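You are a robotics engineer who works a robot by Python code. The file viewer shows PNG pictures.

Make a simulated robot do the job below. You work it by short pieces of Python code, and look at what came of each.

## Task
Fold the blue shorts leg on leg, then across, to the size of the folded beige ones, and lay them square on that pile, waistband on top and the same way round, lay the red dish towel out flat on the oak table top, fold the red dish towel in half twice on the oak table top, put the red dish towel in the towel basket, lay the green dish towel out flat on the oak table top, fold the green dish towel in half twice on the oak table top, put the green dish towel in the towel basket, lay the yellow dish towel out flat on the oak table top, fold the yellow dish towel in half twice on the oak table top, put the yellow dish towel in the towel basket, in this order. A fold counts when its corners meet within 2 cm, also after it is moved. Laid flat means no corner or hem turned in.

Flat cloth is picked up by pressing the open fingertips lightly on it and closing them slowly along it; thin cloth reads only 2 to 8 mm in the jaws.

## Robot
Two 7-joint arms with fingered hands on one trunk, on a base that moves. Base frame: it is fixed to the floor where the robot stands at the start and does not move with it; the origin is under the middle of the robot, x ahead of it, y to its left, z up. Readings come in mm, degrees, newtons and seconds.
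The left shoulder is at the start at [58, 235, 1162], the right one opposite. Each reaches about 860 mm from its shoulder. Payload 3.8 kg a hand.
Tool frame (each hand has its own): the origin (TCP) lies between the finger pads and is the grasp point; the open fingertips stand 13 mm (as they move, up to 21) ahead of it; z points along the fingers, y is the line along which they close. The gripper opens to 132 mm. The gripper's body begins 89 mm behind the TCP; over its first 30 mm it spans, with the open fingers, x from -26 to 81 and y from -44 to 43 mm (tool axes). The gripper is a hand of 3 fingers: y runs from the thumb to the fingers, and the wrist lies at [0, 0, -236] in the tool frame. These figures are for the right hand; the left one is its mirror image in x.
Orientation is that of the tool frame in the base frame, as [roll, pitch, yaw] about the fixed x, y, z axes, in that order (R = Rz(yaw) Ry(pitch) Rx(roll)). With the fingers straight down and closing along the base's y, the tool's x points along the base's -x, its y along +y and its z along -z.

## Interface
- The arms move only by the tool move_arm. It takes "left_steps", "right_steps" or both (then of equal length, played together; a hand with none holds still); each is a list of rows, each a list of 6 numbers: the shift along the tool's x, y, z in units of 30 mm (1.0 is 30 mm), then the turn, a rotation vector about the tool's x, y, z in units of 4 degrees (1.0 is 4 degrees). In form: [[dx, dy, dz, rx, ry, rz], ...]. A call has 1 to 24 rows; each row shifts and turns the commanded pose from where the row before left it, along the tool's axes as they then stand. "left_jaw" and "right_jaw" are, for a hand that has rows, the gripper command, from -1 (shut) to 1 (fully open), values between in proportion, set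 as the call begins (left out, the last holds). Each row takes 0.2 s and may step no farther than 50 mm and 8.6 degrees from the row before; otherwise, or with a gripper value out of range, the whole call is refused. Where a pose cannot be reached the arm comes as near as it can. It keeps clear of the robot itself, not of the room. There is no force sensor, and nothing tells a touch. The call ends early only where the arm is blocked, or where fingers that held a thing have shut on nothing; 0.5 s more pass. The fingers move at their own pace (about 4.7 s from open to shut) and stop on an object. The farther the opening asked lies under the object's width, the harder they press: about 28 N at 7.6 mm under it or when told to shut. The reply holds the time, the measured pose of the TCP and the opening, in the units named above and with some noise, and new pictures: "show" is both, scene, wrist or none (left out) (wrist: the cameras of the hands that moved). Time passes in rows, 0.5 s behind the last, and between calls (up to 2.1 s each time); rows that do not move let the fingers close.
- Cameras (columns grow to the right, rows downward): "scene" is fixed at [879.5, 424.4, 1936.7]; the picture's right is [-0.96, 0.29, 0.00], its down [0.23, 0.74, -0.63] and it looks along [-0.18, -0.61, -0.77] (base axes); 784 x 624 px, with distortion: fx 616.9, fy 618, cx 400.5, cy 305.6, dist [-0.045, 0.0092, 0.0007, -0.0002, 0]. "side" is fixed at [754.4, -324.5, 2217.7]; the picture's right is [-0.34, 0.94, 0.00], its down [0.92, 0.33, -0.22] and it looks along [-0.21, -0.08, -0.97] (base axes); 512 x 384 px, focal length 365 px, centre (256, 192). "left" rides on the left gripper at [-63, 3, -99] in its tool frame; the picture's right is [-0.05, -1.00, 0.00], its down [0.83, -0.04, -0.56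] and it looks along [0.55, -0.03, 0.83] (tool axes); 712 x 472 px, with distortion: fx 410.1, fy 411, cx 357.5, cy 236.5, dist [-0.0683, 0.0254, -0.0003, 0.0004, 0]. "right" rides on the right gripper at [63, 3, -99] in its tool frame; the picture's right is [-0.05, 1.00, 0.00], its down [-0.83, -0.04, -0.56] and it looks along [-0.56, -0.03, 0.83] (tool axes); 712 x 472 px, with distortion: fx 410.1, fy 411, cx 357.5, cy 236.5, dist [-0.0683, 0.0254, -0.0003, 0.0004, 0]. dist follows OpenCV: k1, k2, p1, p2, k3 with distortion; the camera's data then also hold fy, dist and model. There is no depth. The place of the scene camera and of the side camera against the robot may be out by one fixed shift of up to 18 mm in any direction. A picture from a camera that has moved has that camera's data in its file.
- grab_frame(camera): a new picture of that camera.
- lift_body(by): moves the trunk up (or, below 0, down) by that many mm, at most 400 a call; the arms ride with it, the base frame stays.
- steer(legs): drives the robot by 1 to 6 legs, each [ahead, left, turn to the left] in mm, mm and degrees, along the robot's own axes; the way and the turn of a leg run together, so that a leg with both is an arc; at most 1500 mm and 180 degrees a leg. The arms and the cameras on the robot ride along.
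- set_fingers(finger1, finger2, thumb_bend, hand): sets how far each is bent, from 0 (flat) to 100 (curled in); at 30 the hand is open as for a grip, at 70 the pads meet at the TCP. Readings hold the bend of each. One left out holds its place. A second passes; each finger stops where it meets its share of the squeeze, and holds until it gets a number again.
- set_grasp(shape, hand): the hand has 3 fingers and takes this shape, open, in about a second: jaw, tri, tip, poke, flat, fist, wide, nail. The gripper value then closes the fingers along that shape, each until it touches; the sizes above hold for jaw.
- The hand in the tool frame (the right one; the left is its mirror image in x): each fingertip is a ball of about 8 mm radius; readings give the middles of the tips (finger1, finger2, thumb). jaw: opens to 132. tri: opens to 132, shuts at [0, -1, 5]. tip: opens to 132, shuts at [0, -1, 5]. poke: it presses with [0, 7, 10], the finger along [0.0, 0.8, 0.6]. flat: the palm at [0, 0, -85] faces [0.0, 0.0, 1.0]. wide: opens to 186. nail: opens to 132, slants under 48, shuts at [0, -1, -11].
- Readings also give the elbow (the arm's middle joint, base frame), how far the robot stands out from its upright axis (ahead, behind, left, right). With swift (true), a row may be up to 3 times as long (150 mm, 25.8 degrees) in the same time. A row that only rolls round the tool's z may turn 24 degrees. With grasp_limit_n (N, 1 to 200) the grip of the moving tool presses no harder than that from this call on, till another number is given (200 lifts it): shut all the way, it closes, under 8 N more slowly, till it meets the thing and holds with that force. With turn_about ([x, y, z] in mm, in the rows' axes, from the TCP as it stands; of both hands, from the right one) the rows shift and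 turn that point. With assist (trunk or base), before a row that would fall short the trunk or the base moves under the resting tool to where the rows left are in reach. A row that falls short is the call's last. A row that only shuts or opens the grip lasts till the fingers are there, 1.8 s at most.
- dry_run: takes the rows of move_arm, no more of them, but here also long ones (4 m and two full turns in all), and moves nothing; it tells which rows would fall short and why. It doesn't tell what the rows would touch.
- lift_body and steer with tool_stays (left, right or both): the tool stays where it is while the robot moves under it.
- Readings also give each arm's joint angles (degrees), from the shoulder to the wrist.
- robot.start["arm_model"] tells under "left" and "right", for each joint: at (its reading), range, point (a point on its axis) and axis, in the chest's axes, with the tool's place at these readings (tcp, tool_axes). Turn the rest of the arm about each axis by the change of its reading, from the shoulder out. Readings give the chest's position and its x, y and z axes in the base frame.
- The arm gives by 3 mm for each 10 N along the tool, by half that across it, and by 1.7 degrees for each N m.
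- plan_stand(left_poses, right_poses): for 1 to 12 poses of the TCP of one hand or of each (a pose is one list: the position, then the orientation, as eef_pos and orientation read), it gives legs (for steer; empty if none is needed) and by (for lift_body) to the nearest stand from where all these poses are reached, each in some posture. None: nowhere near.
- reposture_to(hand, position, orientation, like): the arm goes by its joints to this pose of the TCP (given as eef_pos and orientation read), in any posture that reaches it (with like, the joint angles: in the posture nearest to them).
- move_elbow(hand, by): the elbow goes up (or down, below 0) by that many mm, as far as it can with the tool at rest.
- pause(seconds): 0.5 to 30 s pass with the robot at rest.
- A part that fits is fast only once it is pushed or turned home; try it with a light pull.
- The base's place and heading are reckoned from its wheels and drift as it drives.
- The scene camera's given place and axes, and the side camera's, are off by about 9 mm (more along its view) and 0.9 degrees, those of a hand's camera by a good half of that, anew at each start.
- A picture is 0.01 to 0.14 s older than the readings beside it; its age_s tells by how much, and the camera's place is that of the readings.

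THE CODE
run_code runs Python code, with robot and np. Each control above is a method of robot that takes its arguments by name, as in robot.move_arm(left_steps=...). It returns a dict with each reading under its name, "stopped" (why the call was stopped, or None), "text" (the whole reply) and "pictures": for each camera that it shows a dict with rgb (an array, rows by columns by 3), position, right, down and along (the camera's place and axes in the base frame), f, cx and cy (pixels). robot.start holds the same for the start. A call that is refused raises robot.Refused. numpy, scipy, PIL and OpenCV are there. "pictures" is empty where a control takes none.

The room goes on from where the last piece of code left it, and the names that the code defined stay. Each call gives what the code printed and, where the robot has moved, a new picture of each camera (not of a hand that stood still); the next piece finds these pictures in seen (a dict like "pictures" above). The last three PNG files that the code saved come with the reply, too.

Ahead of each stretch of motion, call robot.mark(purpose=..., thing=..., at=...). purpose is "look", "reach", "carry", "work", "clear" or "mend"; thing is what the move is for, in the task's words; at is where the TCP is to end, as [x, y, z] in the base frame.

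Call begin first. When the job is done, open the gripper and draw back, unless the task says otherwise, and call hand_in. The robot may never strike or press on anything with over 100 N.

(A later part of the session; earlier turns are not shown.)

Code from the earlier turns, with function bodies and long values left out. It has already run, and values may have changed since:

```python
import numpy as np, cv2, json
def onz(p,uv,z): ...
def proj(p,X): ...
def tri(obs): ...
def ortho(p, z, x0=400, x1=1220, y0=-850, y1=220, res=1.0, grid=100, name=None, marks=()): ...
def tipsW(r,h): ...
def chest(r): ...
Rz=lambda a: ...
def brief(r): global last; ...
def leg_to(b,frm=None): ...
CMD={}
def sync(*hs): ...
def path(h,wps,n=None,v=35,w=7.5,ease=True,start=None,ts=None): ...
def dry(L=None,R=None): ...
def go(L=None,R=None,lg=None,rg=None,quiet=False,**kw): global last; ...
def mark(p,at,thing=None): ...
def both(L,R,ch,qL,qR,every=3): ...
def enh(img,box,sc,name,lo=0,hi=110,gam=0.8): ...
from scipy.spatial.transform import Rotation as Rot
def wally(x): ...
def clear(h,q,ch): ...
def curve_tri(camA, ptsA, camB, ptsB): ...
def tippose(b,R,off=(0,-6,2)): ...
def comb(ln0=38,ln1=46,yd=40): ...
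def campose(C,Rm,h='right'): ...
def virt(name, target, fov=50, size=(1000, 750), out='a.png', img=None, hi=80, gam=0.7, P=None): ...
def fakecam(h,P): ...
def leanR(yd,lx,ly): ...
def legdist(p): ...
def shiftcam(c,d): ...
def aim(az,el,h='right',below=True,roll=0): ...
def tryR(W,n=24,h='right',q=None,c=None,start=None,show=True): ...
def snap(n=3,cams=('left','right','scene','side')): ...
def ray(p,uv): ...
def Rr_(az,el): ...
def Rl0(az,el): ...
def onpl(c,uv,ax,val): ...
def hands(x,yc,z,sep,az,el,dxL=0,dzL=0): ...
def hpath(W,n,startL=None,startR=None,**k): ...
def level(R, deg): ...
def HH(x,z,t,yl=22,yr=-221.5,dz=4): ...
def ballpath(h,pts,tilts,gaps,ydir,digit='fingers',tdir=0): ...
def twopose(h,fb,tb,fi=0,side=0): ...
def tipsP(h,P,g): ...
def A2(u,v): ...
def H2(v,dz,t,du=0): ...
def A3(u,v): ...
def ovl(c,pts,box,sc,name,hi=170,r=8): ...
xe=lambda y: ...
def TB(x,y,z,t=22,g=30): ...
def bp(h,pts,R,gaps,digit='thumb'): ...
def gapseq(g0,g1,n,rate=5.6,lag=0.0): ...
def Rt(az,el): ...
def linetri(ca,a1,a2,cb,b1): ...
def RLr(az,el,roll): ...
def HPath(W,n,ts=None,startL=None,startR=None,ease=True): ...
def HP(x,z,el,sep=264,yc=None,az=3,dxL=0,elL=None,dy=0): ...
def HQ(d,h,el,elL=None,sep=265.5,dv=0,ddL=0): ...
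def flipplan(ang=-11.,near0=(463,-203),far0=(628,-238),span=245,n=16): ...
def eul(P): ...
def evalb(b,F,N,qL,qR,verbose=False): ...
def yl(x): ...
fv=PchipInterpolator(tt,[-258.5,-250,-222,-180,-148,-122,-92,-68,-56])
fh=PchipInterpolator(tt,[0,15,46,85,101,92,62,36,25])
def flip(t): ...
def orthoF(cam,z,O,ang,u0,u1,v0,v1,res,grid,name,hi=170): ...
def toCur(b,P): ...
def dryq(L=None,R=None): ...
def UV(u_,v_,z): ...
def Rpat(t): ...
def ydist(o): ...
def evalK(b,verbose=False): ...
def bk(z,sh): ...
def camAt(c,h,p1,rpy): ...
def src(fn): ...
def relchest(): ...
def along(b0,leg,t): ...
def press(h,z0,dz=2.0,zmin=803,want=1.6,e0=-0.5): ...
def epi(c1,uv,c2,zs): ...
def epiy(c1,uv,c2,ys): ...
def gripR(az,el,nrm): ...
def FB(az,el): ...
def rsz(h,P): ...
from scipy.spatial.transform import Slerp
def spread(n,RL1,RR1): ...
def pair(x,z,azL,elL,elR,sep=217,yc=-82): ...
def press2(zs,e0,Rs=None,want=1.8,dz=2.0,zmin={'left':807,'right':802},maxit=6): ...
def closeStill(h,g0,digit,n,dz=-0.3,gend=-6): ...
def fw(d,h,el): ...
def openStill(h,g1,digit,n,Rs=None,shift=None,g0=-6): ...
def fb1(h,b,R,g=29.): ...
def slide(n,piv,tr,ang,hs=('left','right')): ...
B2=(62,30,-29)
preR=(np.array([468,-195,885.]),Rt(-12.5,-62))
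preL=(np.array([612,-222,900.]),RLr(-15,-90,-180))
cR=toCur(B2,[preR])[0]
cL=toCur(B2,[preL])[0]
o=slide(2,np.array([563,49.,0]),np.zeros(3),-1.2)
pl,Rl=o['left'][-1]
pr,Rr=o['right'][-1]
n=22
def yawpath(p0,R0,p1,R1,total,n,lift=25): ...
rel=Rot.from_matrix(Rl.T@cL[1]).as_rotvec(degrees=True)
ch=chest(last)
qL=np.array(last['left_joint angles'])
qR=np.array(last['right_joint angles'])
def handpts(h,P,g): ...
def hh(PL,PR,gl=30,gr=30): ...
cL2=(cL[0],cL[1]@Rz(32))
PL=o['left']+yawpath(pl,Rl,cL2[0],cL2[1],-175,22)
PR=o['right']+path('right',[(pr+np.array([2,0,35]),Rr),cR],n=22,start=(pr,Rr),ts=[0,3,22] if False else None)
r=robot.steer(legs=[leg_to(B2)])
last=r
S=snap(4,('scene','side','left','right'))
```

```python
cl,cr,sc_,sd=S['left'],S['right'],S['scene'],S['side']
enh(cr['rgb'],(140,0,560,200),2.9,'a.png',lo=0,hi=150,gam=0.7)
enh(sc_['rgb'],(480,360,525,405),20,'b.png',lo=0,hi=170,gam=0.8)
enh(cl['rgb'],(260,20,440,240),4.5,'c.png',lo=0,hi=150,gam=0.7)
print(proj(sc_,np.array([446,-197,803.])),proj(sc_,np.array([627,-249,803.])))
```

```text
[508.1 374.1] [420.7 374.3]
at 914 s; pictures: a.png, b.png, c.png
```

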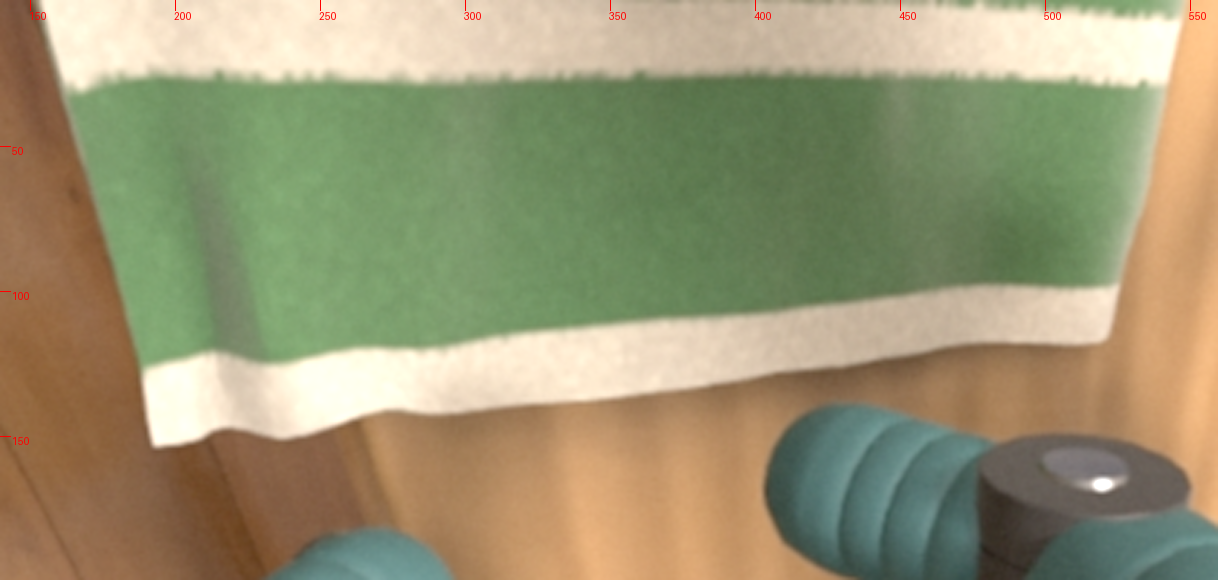

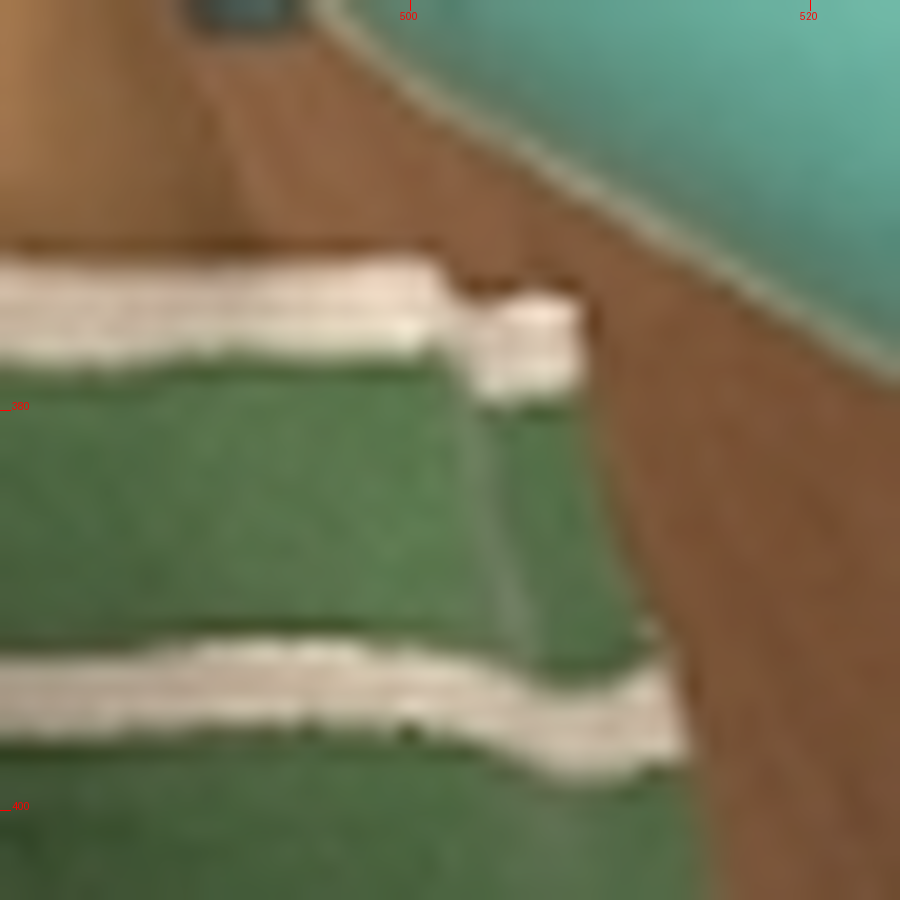

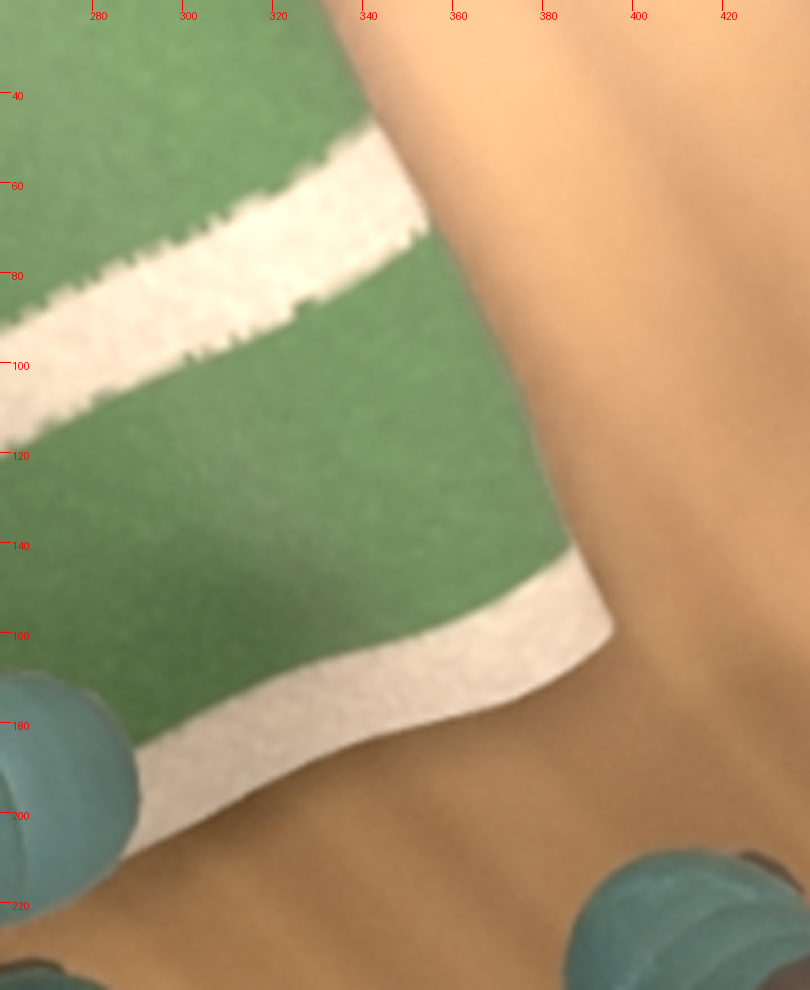

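```python
print('hem corner',tri([(cr,(192,153.5)),(sc_,(508.3,374.5))]))
print('ridge',tri([(cr,(236,151)),(sc_,(501.3,372.5))]))
print('st2 end',tri([(cr,(163,32)),(sc_,(512.7,393))]))
print('crease R',tri([(cr,(521,116)),(sc_,(421,373.5))]),'L',tri([(cl,(396,159)),(sc_,(421,373.5))]))
print('edge by right cam',[np.round(onz(cr,uv,z),1) for uv in [(266,146),(300,235),(345,400)] for z in (795,799)])
print('crease by left cam',onz(cl,(396,159),810),onz(cl,(343,46),810),onz(cl,(290,209),805))
print('C3',onz(sc_,(528.5,504.5),802),'apexL',onz(sd,(348.5,292),810))
```

```text
hem corner (array([ 443. , -195.7,  797.8]), [2.9916917431982197, 2.9916917431983054])
ridge (array([ 459.2, -199.6,  806. ]), [3.1874880357531654, 3.1874880357532103])
st2 end (array([ 453.8, -148.6,  803.7]), [2.113725303868137, 2.113725303868106])
crease R (array([ 624.7, -252.7,  797.4]), [1.3164148501830772, 1.3164148501829556]) L (array([ 624.8, -251.7,  801.7]), [0.6024780481997826, 0.6024780481999082])
edge by right cam [array([ 472.1, -204.4,  795. ]), array([ 471.5, -202.7,  799. ]), array([ 470.9, -257.4,  795. ]), array([ 470.4, -254.5,  799. ]), array([ 453.7, -414.8,  795. ]), array([ 453.5, -408.4,  799. ])]
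crease by left cam [ 626.  -248.6  810. ] [ 643.8 -193.6  810. ] [ 564.2 -232.3  805. ]
C3 [520.5  80.7 802. ] apexL [703.7  26.3 810. ]
at 914 s; pictures: none, as the robot has not moved
```

```python
AZ=-13.5; AZF=-16
Rs_=Rt(AZ,-20)
def tb1(h,b,R,g): return bp(h,[np.array(b,float)],R,[g],digit='thumb')[0]
WR=[tb1('right',(428,-178,840),Rt(AZ,-45),45),tb1('right',(412,-170,785),Rt(AZ,-28),62),tb1('right',(420,-170.5,746),Rs_,64)]
RF=RLr(AZF,-90,-180)
WL=[(np.array([621,-226,870.]),RF@Rz(14)),(np.array([624,-228.5,845.]),RF@Rz(3)),(np.array([624.5,-229,826.]),RF)]
PL,PR=HPath(list(zip(WL,WR)),11)
ch=chest(last); qL=np.array(last['left_joint angles']); qR=np.array(last['right_joint angles'])
both(PL,PR,ch,qL,qR,2); print(hh(PL,PR,27,64)); print(rsz('right',PR)); dry(PL,PR)
gs=gapseq(28.5,64,11,lag=0.3)
print([np.round(tipsP('right',p,g)[[0,2]][:,[0,2]]).tolist() for p,g in zip(PR,gs)])
```

```text
0 L 0 [ 617. -223.  896.] [ 114.   30. -100.   57.  -68.   75.   30.] R 0 [ 468. -194.  884.] [104.  42. -89. 121.  54. -74.  94.] elR [ 240. -433. 1170.] d 237
2 L 0 [ 619. -225.  881.] [ 112.   29. -101.   55.  -68.   74.   38.] R 0 [ 455. -187.  875.] [101.  40. -93. 128.  39. -80. 104.] elR [ 243. -430. 1151.] d 267
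4 L 0 [ 621. -226.  867.] [ 111.   27. -102.   53.  -67.   73.   44.] R 0 [ 443. -181.  862.] [ 98.  37. -98. 132.  24. -88. 112.] elR [ 248. -422. 1122.] d 293
6 L 0 [ 623. -228.  856.] [ 110.   26. -103.   51.  -67.   72.   49.] R 0 [ 431. -176.  842.] [  93.   33. -105.  132.    8.  -95.  117.] elR [ 251. -409. 1086.] d 315
8 L 0 [ 624. -229.  842.] [ 109.   25. -103.   49.  -67.   71.   53.] R 0 [ 426. -173.  816.] [  88.   28. -113.  127.   -7. -101.  121.] elR [ 250. -393. 1048.] d 330
10 L 0 [ 624. -229.  826.] [ 108.   24. -104.   48.  -67.   70.   55.] R 0 [ 429. -173.  785.] [  84.   24. -118.  119.  -17. -102.  124.] elR [ 246. -377. 1017.] d 341
[25, 31, 38, 47, 57, 68, 78, 87, 93, 96, 98]
([4, 9, 9, 9, 9, 11, 13, 13, 15, 19, 11], [2.1, 4.2, 4.2, 4.2, 4.2, 4.2, 4.2, 4.2, 4.2, 4.2, 2.1])
every row is in reach
[[[493.0, 892.0], [449.0, 868.0]], [[488.0, 891.0], [442.0, 861.0]], [[483.0, 889.0], [435.0, 852.0]], [[478.0, 887.0], [428.0, 843.0]], [[473.0, 884.0], [422.0, 832.0]], [[466.0, 880.0], [416.0, 820.0]], [[459.0, 872.0], [412.0, 806.0]], [[453.0, 862.0], [410.0, 793.0]], [[450.0, 849.0], [412.0, 777.0]], [[449.0, 831.0], [417.0, 757.0]], [[450.0, 821.0], [420.0, 746.0]]]
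at 914 s; pictures: scene, side
```

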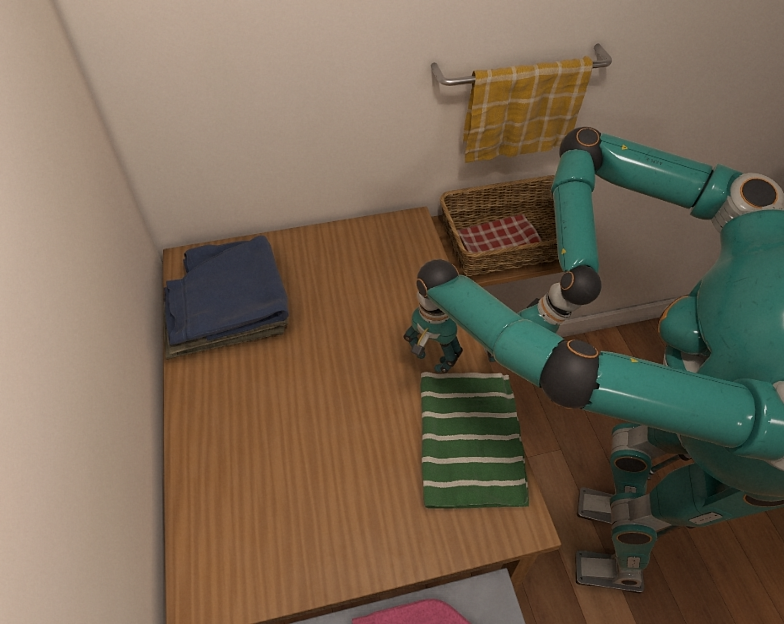

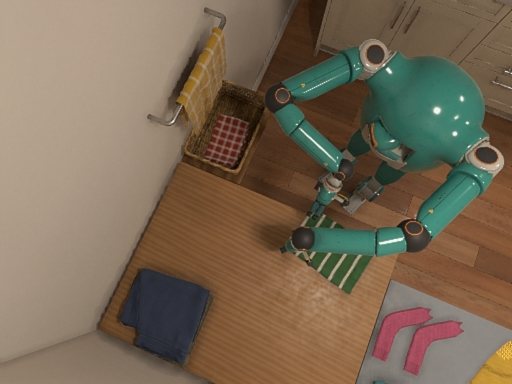

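```python
mark('reach',(470,-183,795))
r=go(PL,PR,lg=26,rg=64)
S=snap(4,('left','right'))
enh(S['right']['rgb'],(200,0,600,330),3,'a.png',lo=0,hi=130,gam=0.7)
enh(S['left']['rgb'],(200,60,520,330),3.3,'b.png',lo=0,hi=130,gam=0.7)
print(tipsW(last,'left'),tipsW(last,'right'))
```

```text
t 917.1 stopped None base [68.7, 24.0, -28.8] chest [78.7, 18.2, 1145.8] trunk [-441.0, 40.0]
  left [623.9, -228.4, 826.9] [-179.8, -0.1, -105.9] gap 25.0 q [ 108.   24. -103.   48.  -68.   70.   55.] el [ 507.   32. 1156.]
  right [428.7, -171.8, 786.0] [110.2, 0.1, 76.7] gap 63.6 q [  84.   24. -118.  120.  -16. -102.  124.] el [ 246. -377. 1018.]
  err left [-0.6  0.6  0.9] [-0.2 -0.2  0.1] gap 25.0 tipz [821.5 821.6 822.9]
  err right [-0.5  0.9  0.6] [-0.1  0.2  0.2] gap 63.6 tipz [821.  822.4 746.6]
[[ 607.1 -211.1  821.5]
 [ 600.9 -234.   821.6]
 [ 645.3 -233.5  822.9]] [[ 449.8 -164.7  821. ]
 [ 444.4 -187.7  822.4]
 [ 418.7 -169.8  746.6]]
at 917 s; pictures: scene, right, left, side, a.png, b.png
```

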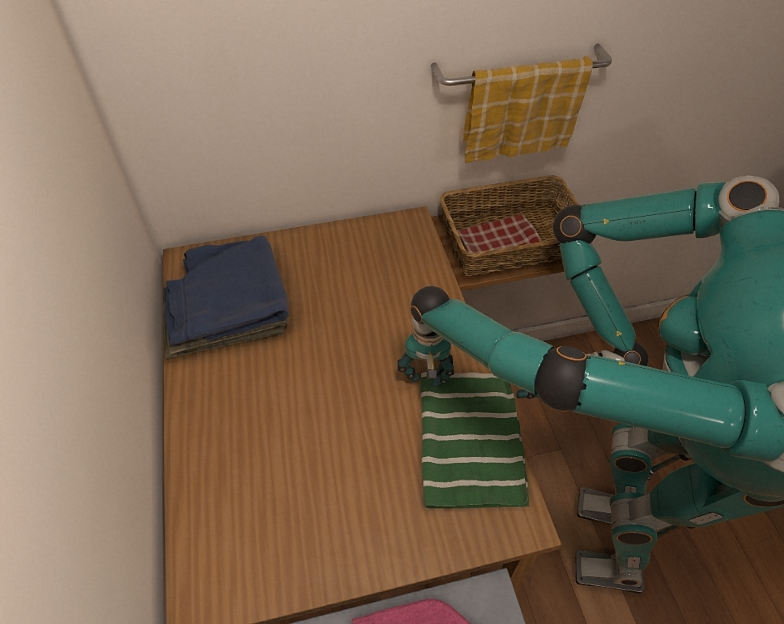

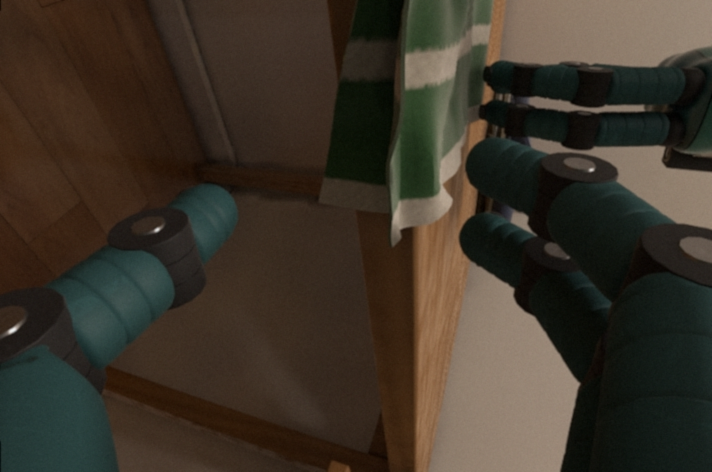

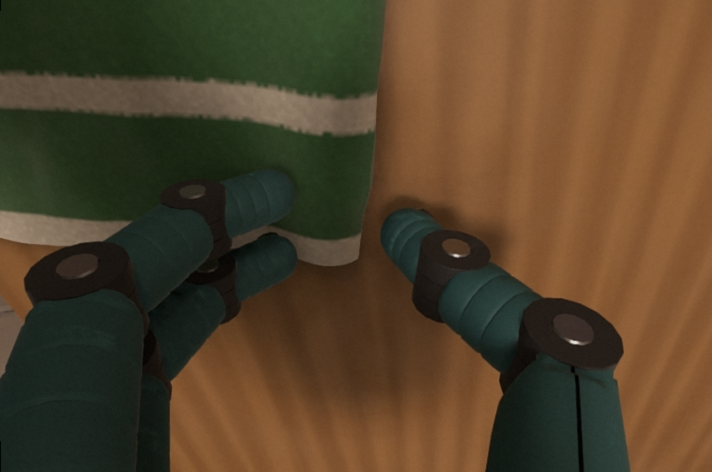

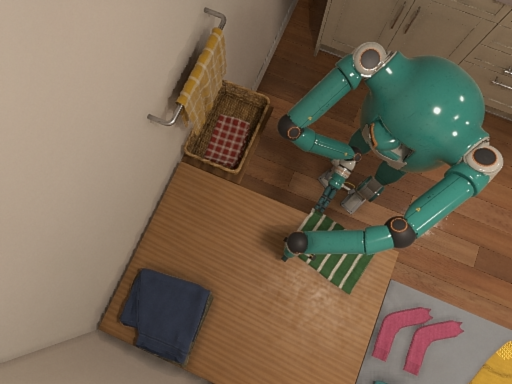

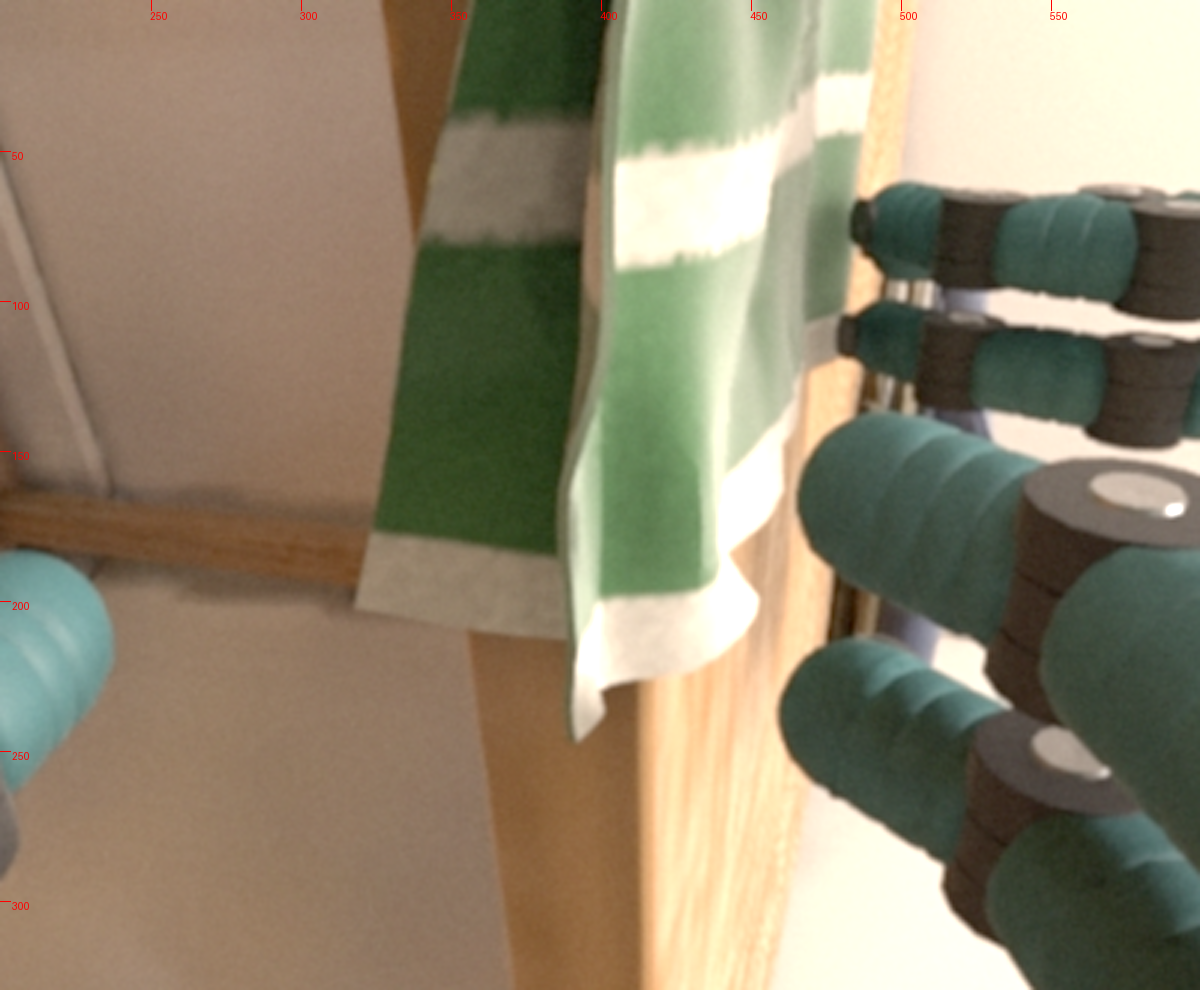

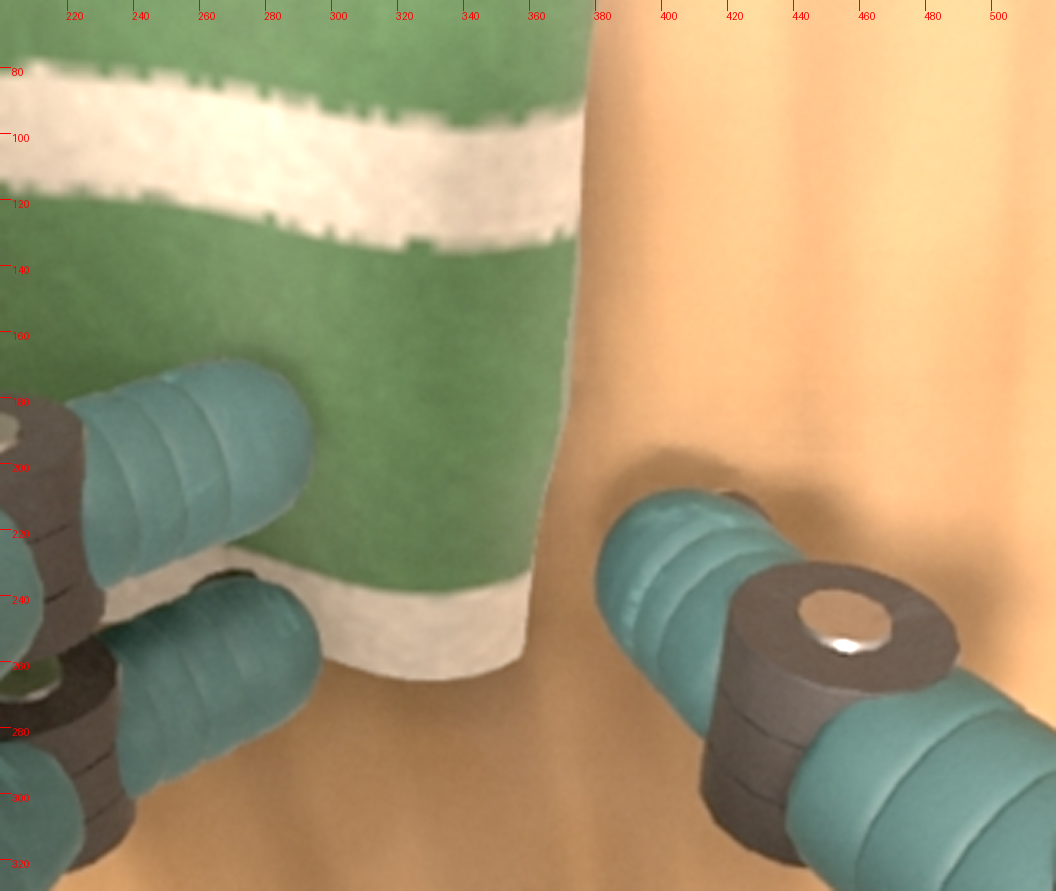

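```python
cr=S['right']
for y in (-192,-197,-202): print('bottom corner',np.round(onpl(cr,(318,203),1,y),1),'top corner',np.round(onpl(cr,(392,247),1,y),1))
# slab edges: intersect with the vertical plane x=xe(y)+d
def onedge(c,uv,d=0):
    y=-200
    for _ in range(20):
        X=onpl(c,uv,0,xe(y)+d); y=X[1]
    return X
for uv in [(413,250),(414,320),(357,215),(371,325),(327,0)]: print(uv,np.round(onedge(cr,uv),1),np.round(onedge(cr,uv,-3),1))
print(cr['position'])
```

```text
bottom corner [ 453.7 -192.   761.7] top corner [ 439.4 -192.   794.3]
bottom corner [ 458.7 -197.   758.5] top corner [ 443.6 -197.   792.7]
bottom corner [ 463.7 -202.   755.2] top corner [ 447.8 -202.   791.1]
(413, 250) [ 472.5 -230.6  791.6] [ 469.7 -227.3  792.5]
(414, 320) [ 469.8 -283.4  791.7] [ 467.  -278.8  792.5]
(357, 215) [ 473.3 -215.3  766.9] [ 470.5 -212.3  768.4]
(371, 325) [ 469.  -298.4  766.3] [ 466.2 -293.4  767.7]
(327, 0) [ 477.7 -130.8  766.7] [ 474.7 -129.9  768.1]
[356.6 -94.3 825. ]
at 917 s; pictures: none, as the robot has not moved
```

```python
pts=[(432,-173.5,744.5),(446,-177,744),(458,-180,744.5),(464,-181,750),(464.5,-181,761),(464.5,-181,772),(464.5,-181,782),(464.5,-181,788.5)]
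PR=bp('right',[np.array(p,float) for p in pts],Rs_,[63.6]*len(pts),digit='thumb')
PL=path('left',[(np.array([624.5,-229.5,815.5]),RLr(AZF,-89.2,-180))],n=len(pts))
dry(PL,PR)
r=go(PL,PR)
S=snap(4,('left','right'))
enh(S['right']['rgb'],(100,0,500,330),3,'a.png',lo=0,hi=130,gam=0.7)
enh(S['left']['rgb'],(200,60,520,330),3.3,'b.png',lo=0,hi=130,gam=0.7)
print(tipsW(last,'left'),tipsW(last,'right'))
```

```text
every row is in reach
t 919.1 stopped None base [68.7, 24.0, -28.8] chest [78.2, 18.7, 1146.6] trunk [-441.0, 40.0]
  left [623.5, -229.0, 817.2] [-179.4, -0.2, -105.9] gap 25.0 q [ 107.   24. -104.   48.  -68.   68.   56.] el [ 505.   30. 1150.]
  right [472.7, -181.9, 828.0] [109.9, 0.1, 76.6] gap 63.6 q [  90.   28. -112.  120.  -10.  -96.  122.] el [ 256. -389. 1059.]
  err left [-1.   0.5  1.7] [-0.1  0.2  0.1] gap 25.0 tipz [811.6 811.8 813.3]
  err right [-0.9  1.3  0.2] [-0.1 -0.1  0.1] gap 63.6 tipz [863.1 864.5 788.6]
[[ 606.8 -211.7  811.6]
 [ 600.5 -234.6  811.8]
 [ 645.  -234.1  813.3]] [[ 493.6 -174.8  863.1]
 [ 488.2 -197.8  864.5]
 [ 462.9 -179.9  788.6]]
at 919 s; pictures: scene, right, left, side, a.png, b.png
```

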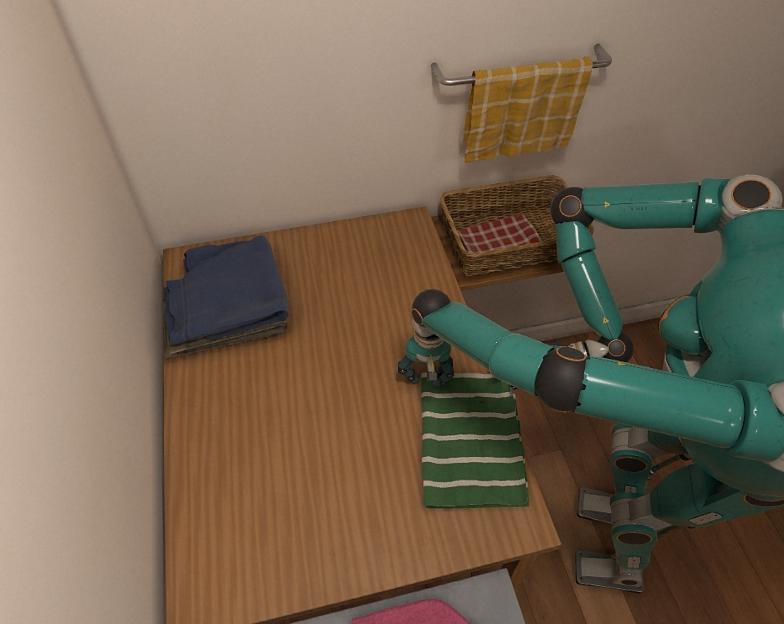

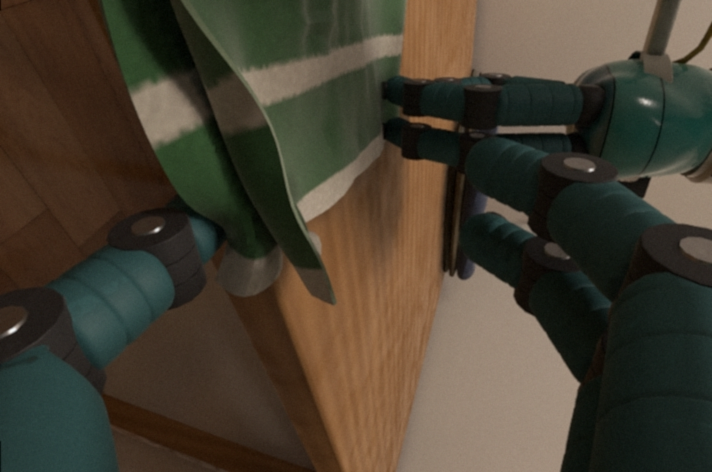

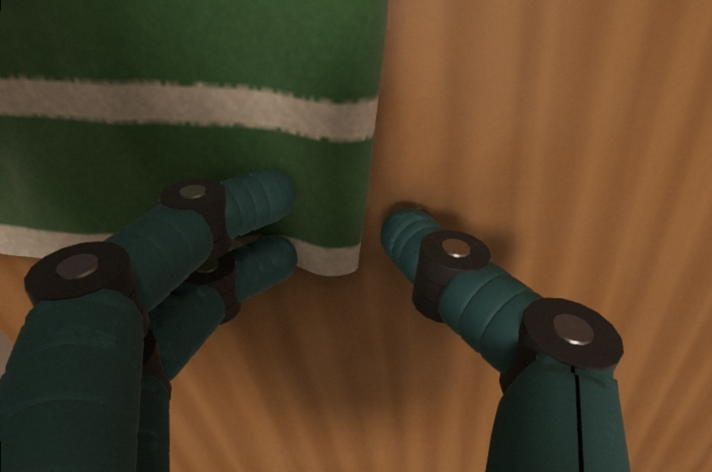

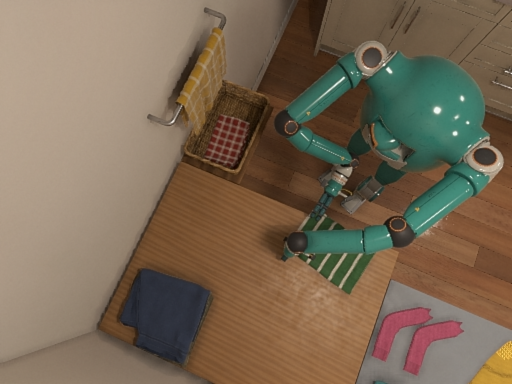

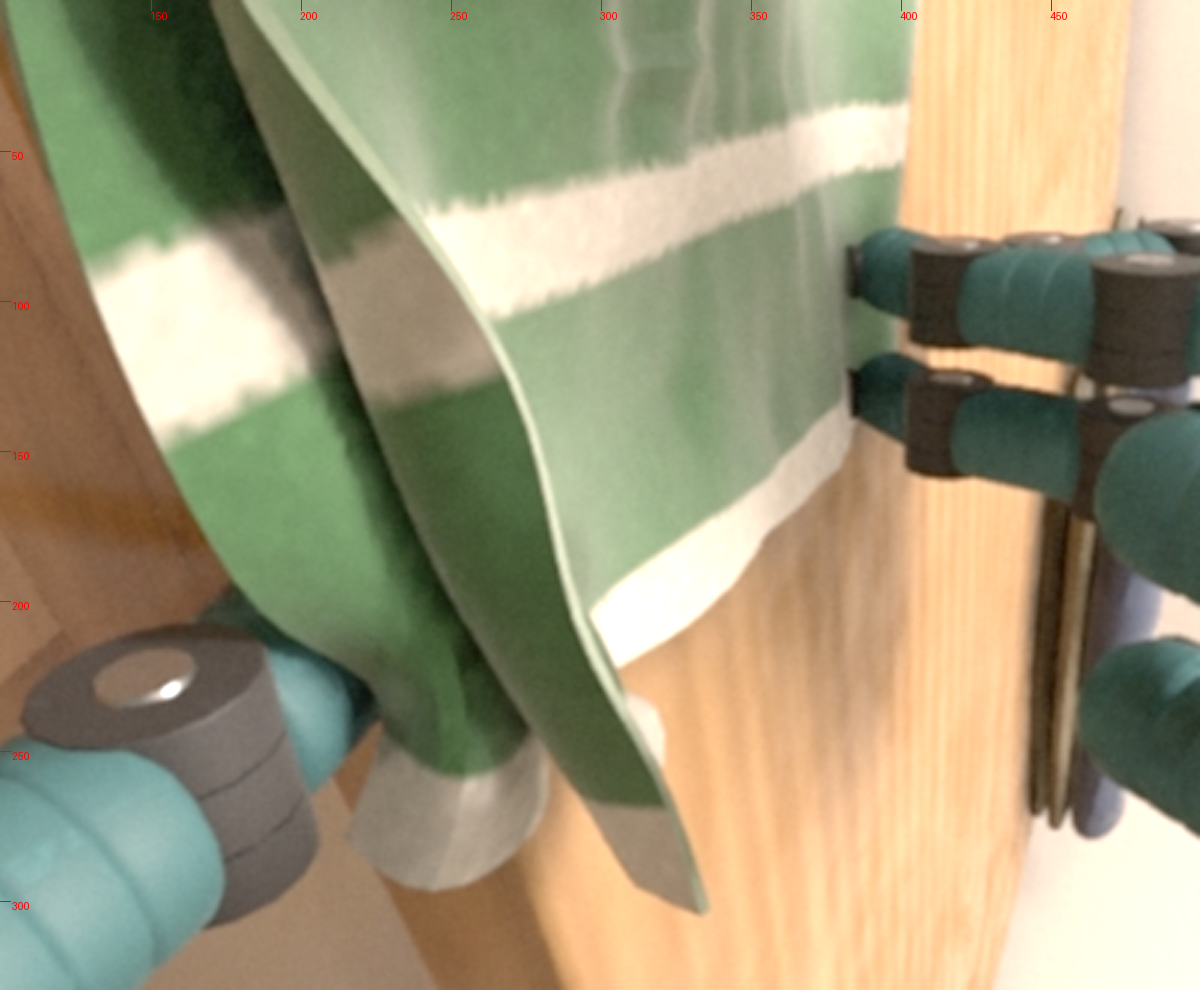

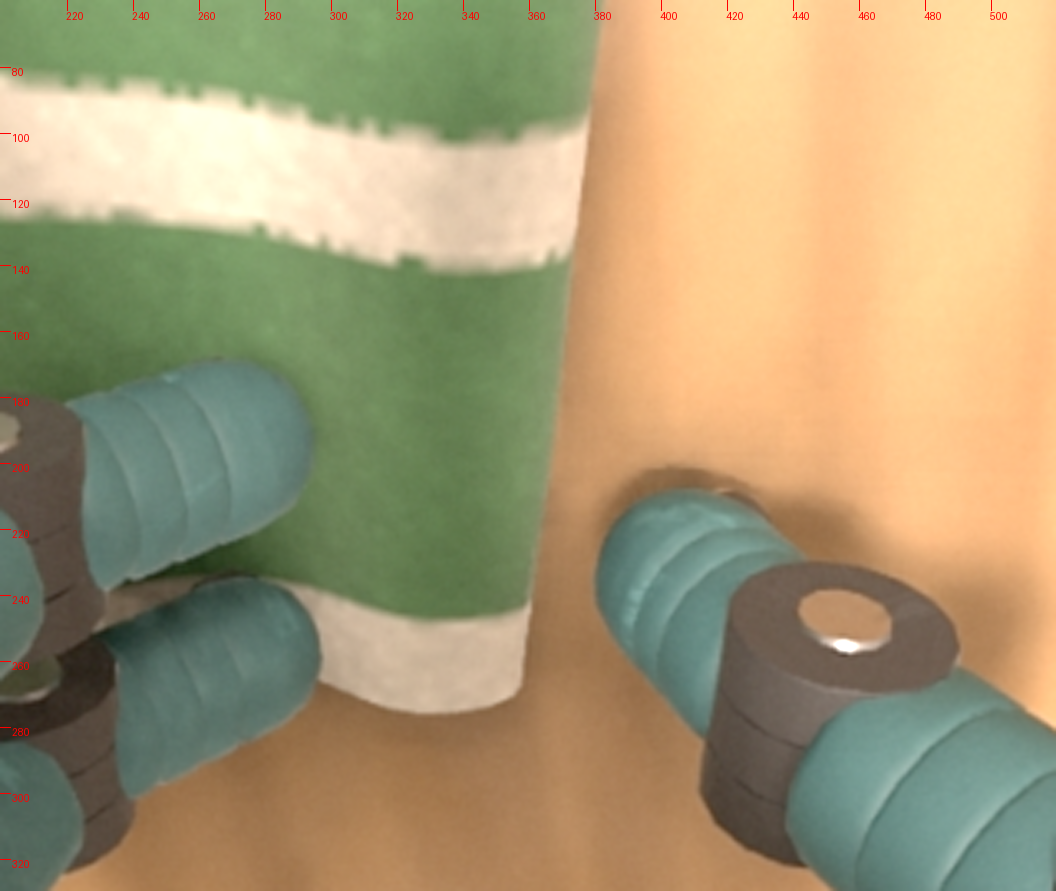

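```python
n=15
p,R=CMD['right']; tb=p+R@np.array([0,-(63.6/2+8.3),4.6])
PR=bp('right',[tb+np.array([0,0,1.0*min(1,i/8)]) for i in range(n)],R,gapseq(63.6,-6,n,lag=0.3),digit='thumb')
p,R=CMD['left']; fb=p+R@np.array([0,25/2+8.3,4.6]); Rn=RLr(AZF,-91.8,-180)
uF=np.array([np.cos(np.radians(AZF)),np.sin(np.radians(AZF)),0])
PL=bp('left',[fb+uF*3*min(1,i/5)+np.array([0,0,-0.3]) for i in range(n)],Rn,gapseq(25,-6,n,lag=0.3),digit='fingers')
r=go(PL,PR,lg=0,rg=0)
print(last['left_fingertips'],last['right_fingertips'])
S=snap(4,('left','right'))
enh(S['right']['rgb'],(180,30,520,330),3.3,'a.png',lo=0,hi=130,gam=0.7)
enh(S['left']['rgb'],(200,60,520,330),3.3,'b.png',lo=0,hi=130,gam=0.7)
print(tipsW(last,'left'),tipsW(last,'right'))
```

```text
t 922.4 stopped None base [68.7, 24.0, -28.8] chest [77.7, 18.9, 1146.5] trunk [-441.0, 40.0]
  left [611.6, -225.5, 817.1] [178.3, -0.2, -105.8] gap 0.0 q [ 107.   24. -103.   49.  -67.   70.   56.] el [ 507.   33. 1150.]
  right [462.2, -179.8, 799.0] [109.3, 0.0, 76.5] gap 0.0 q [  86.   26. -115.  117.  -14.  -97.  123.] el [ 251. -382. 1035.]
  err left [-1.1  0.6  2.4] [-0.2 -0.   0.2] gap 0.0 tipz [812.4 812.1 812. ]
  err right [0.1 0.6 2.9] [-0.2 -0.7  0. ] gap 0.0 tipz [803.6 802.5 791.9]
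[[-12.8, 1.8, 4.7], [11.9, 4.2, 5.2], [-0.3, -8.4, 4.9]] [[12.7, 7.0, 6.2], [-12.4, 5.9, 6.2], [-0.4, -6.1, 4.2]]
[[ 613.2 -212.7  812.4]
 [ 604.2 -235.8  812.1]
 [ 619.6 -227.5  812. ]] [[ 473.1 -169.4  803.6]
 [ 466.9 -193.7  802.5]
 [ 464.  -180.6  791.9]]
at 922 s; pictures: scene, right, left, side, a.png, b.png
```

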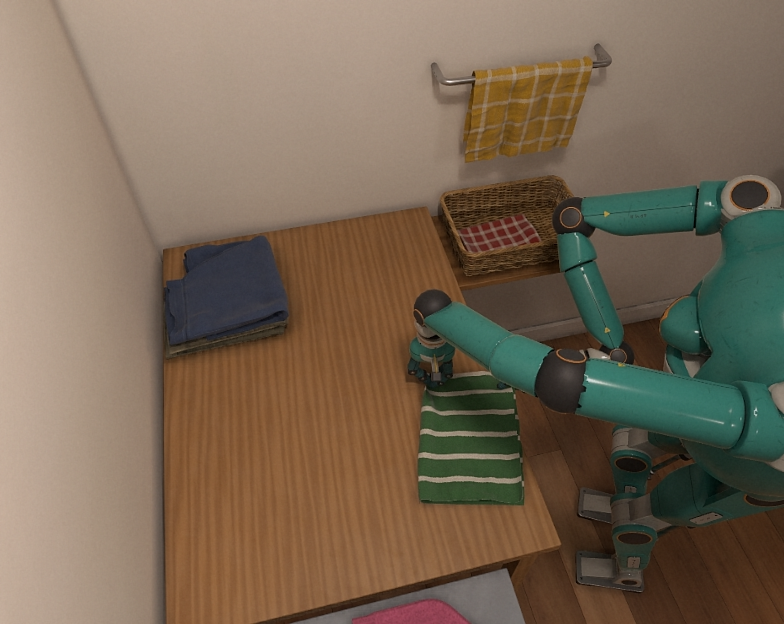

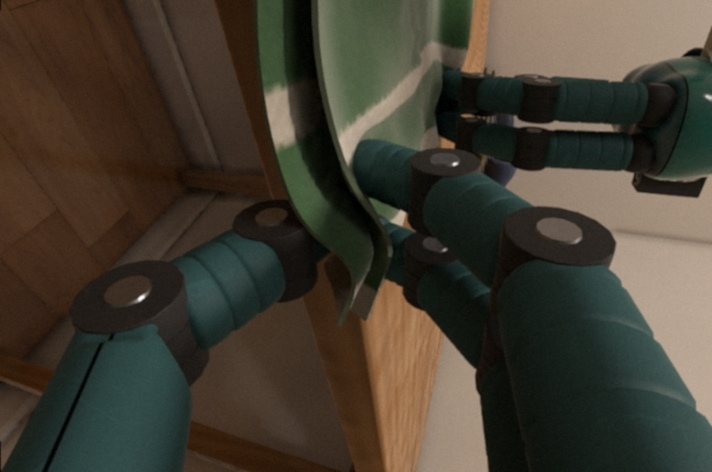

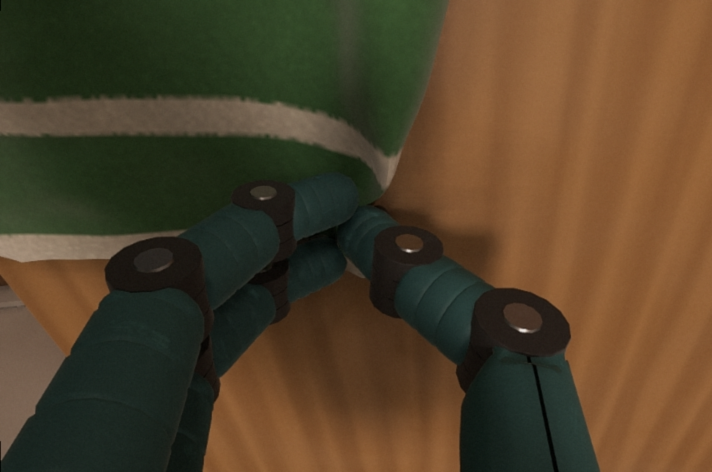

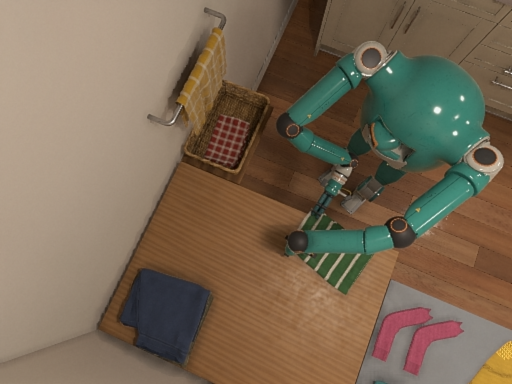

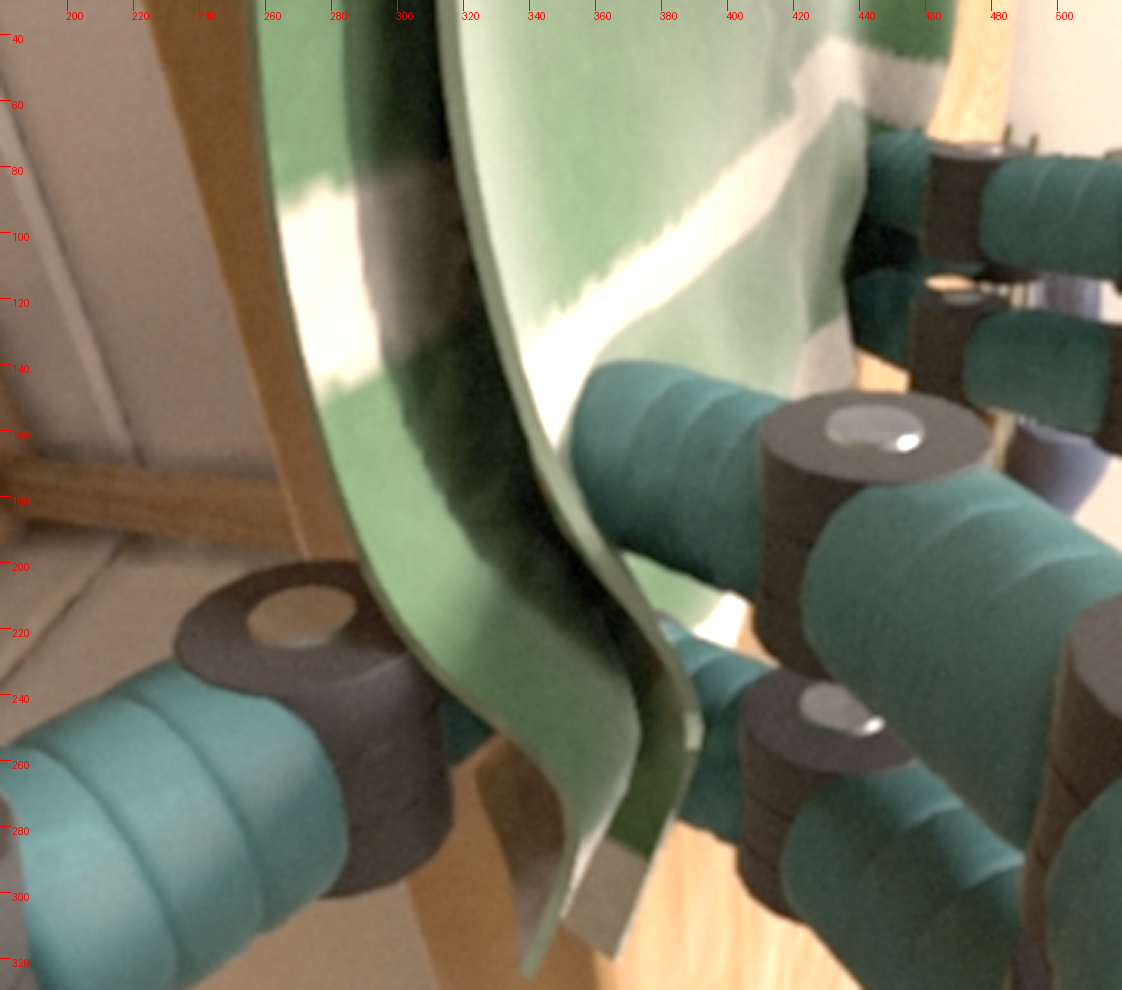

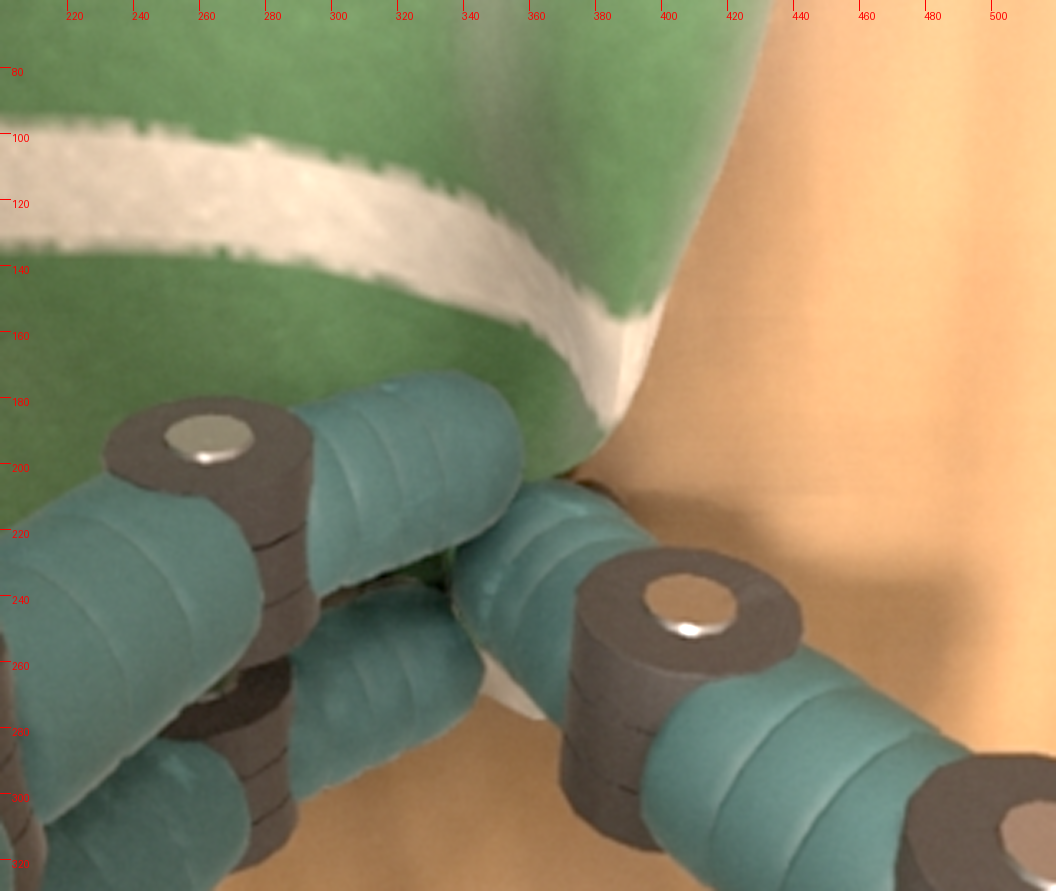

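```python
S=snap(4,('scene','side'))
ortho(S['scene'],803,400,760,-290,120,res=0.35,grid=50,name='b.png')
print(fv(np.linspace(0,1,9)),fh(np.linspace(0,1,9)))
```

```text
[-258.5 -252.1 -233.8 -197.3 -148.  -109.6  -82.6  -65.4  -56. ] [  0.   11.7  33.8  71.1 101.   82.   51.8  33.5  25. ]
at 922 s; pictures: b.png
```

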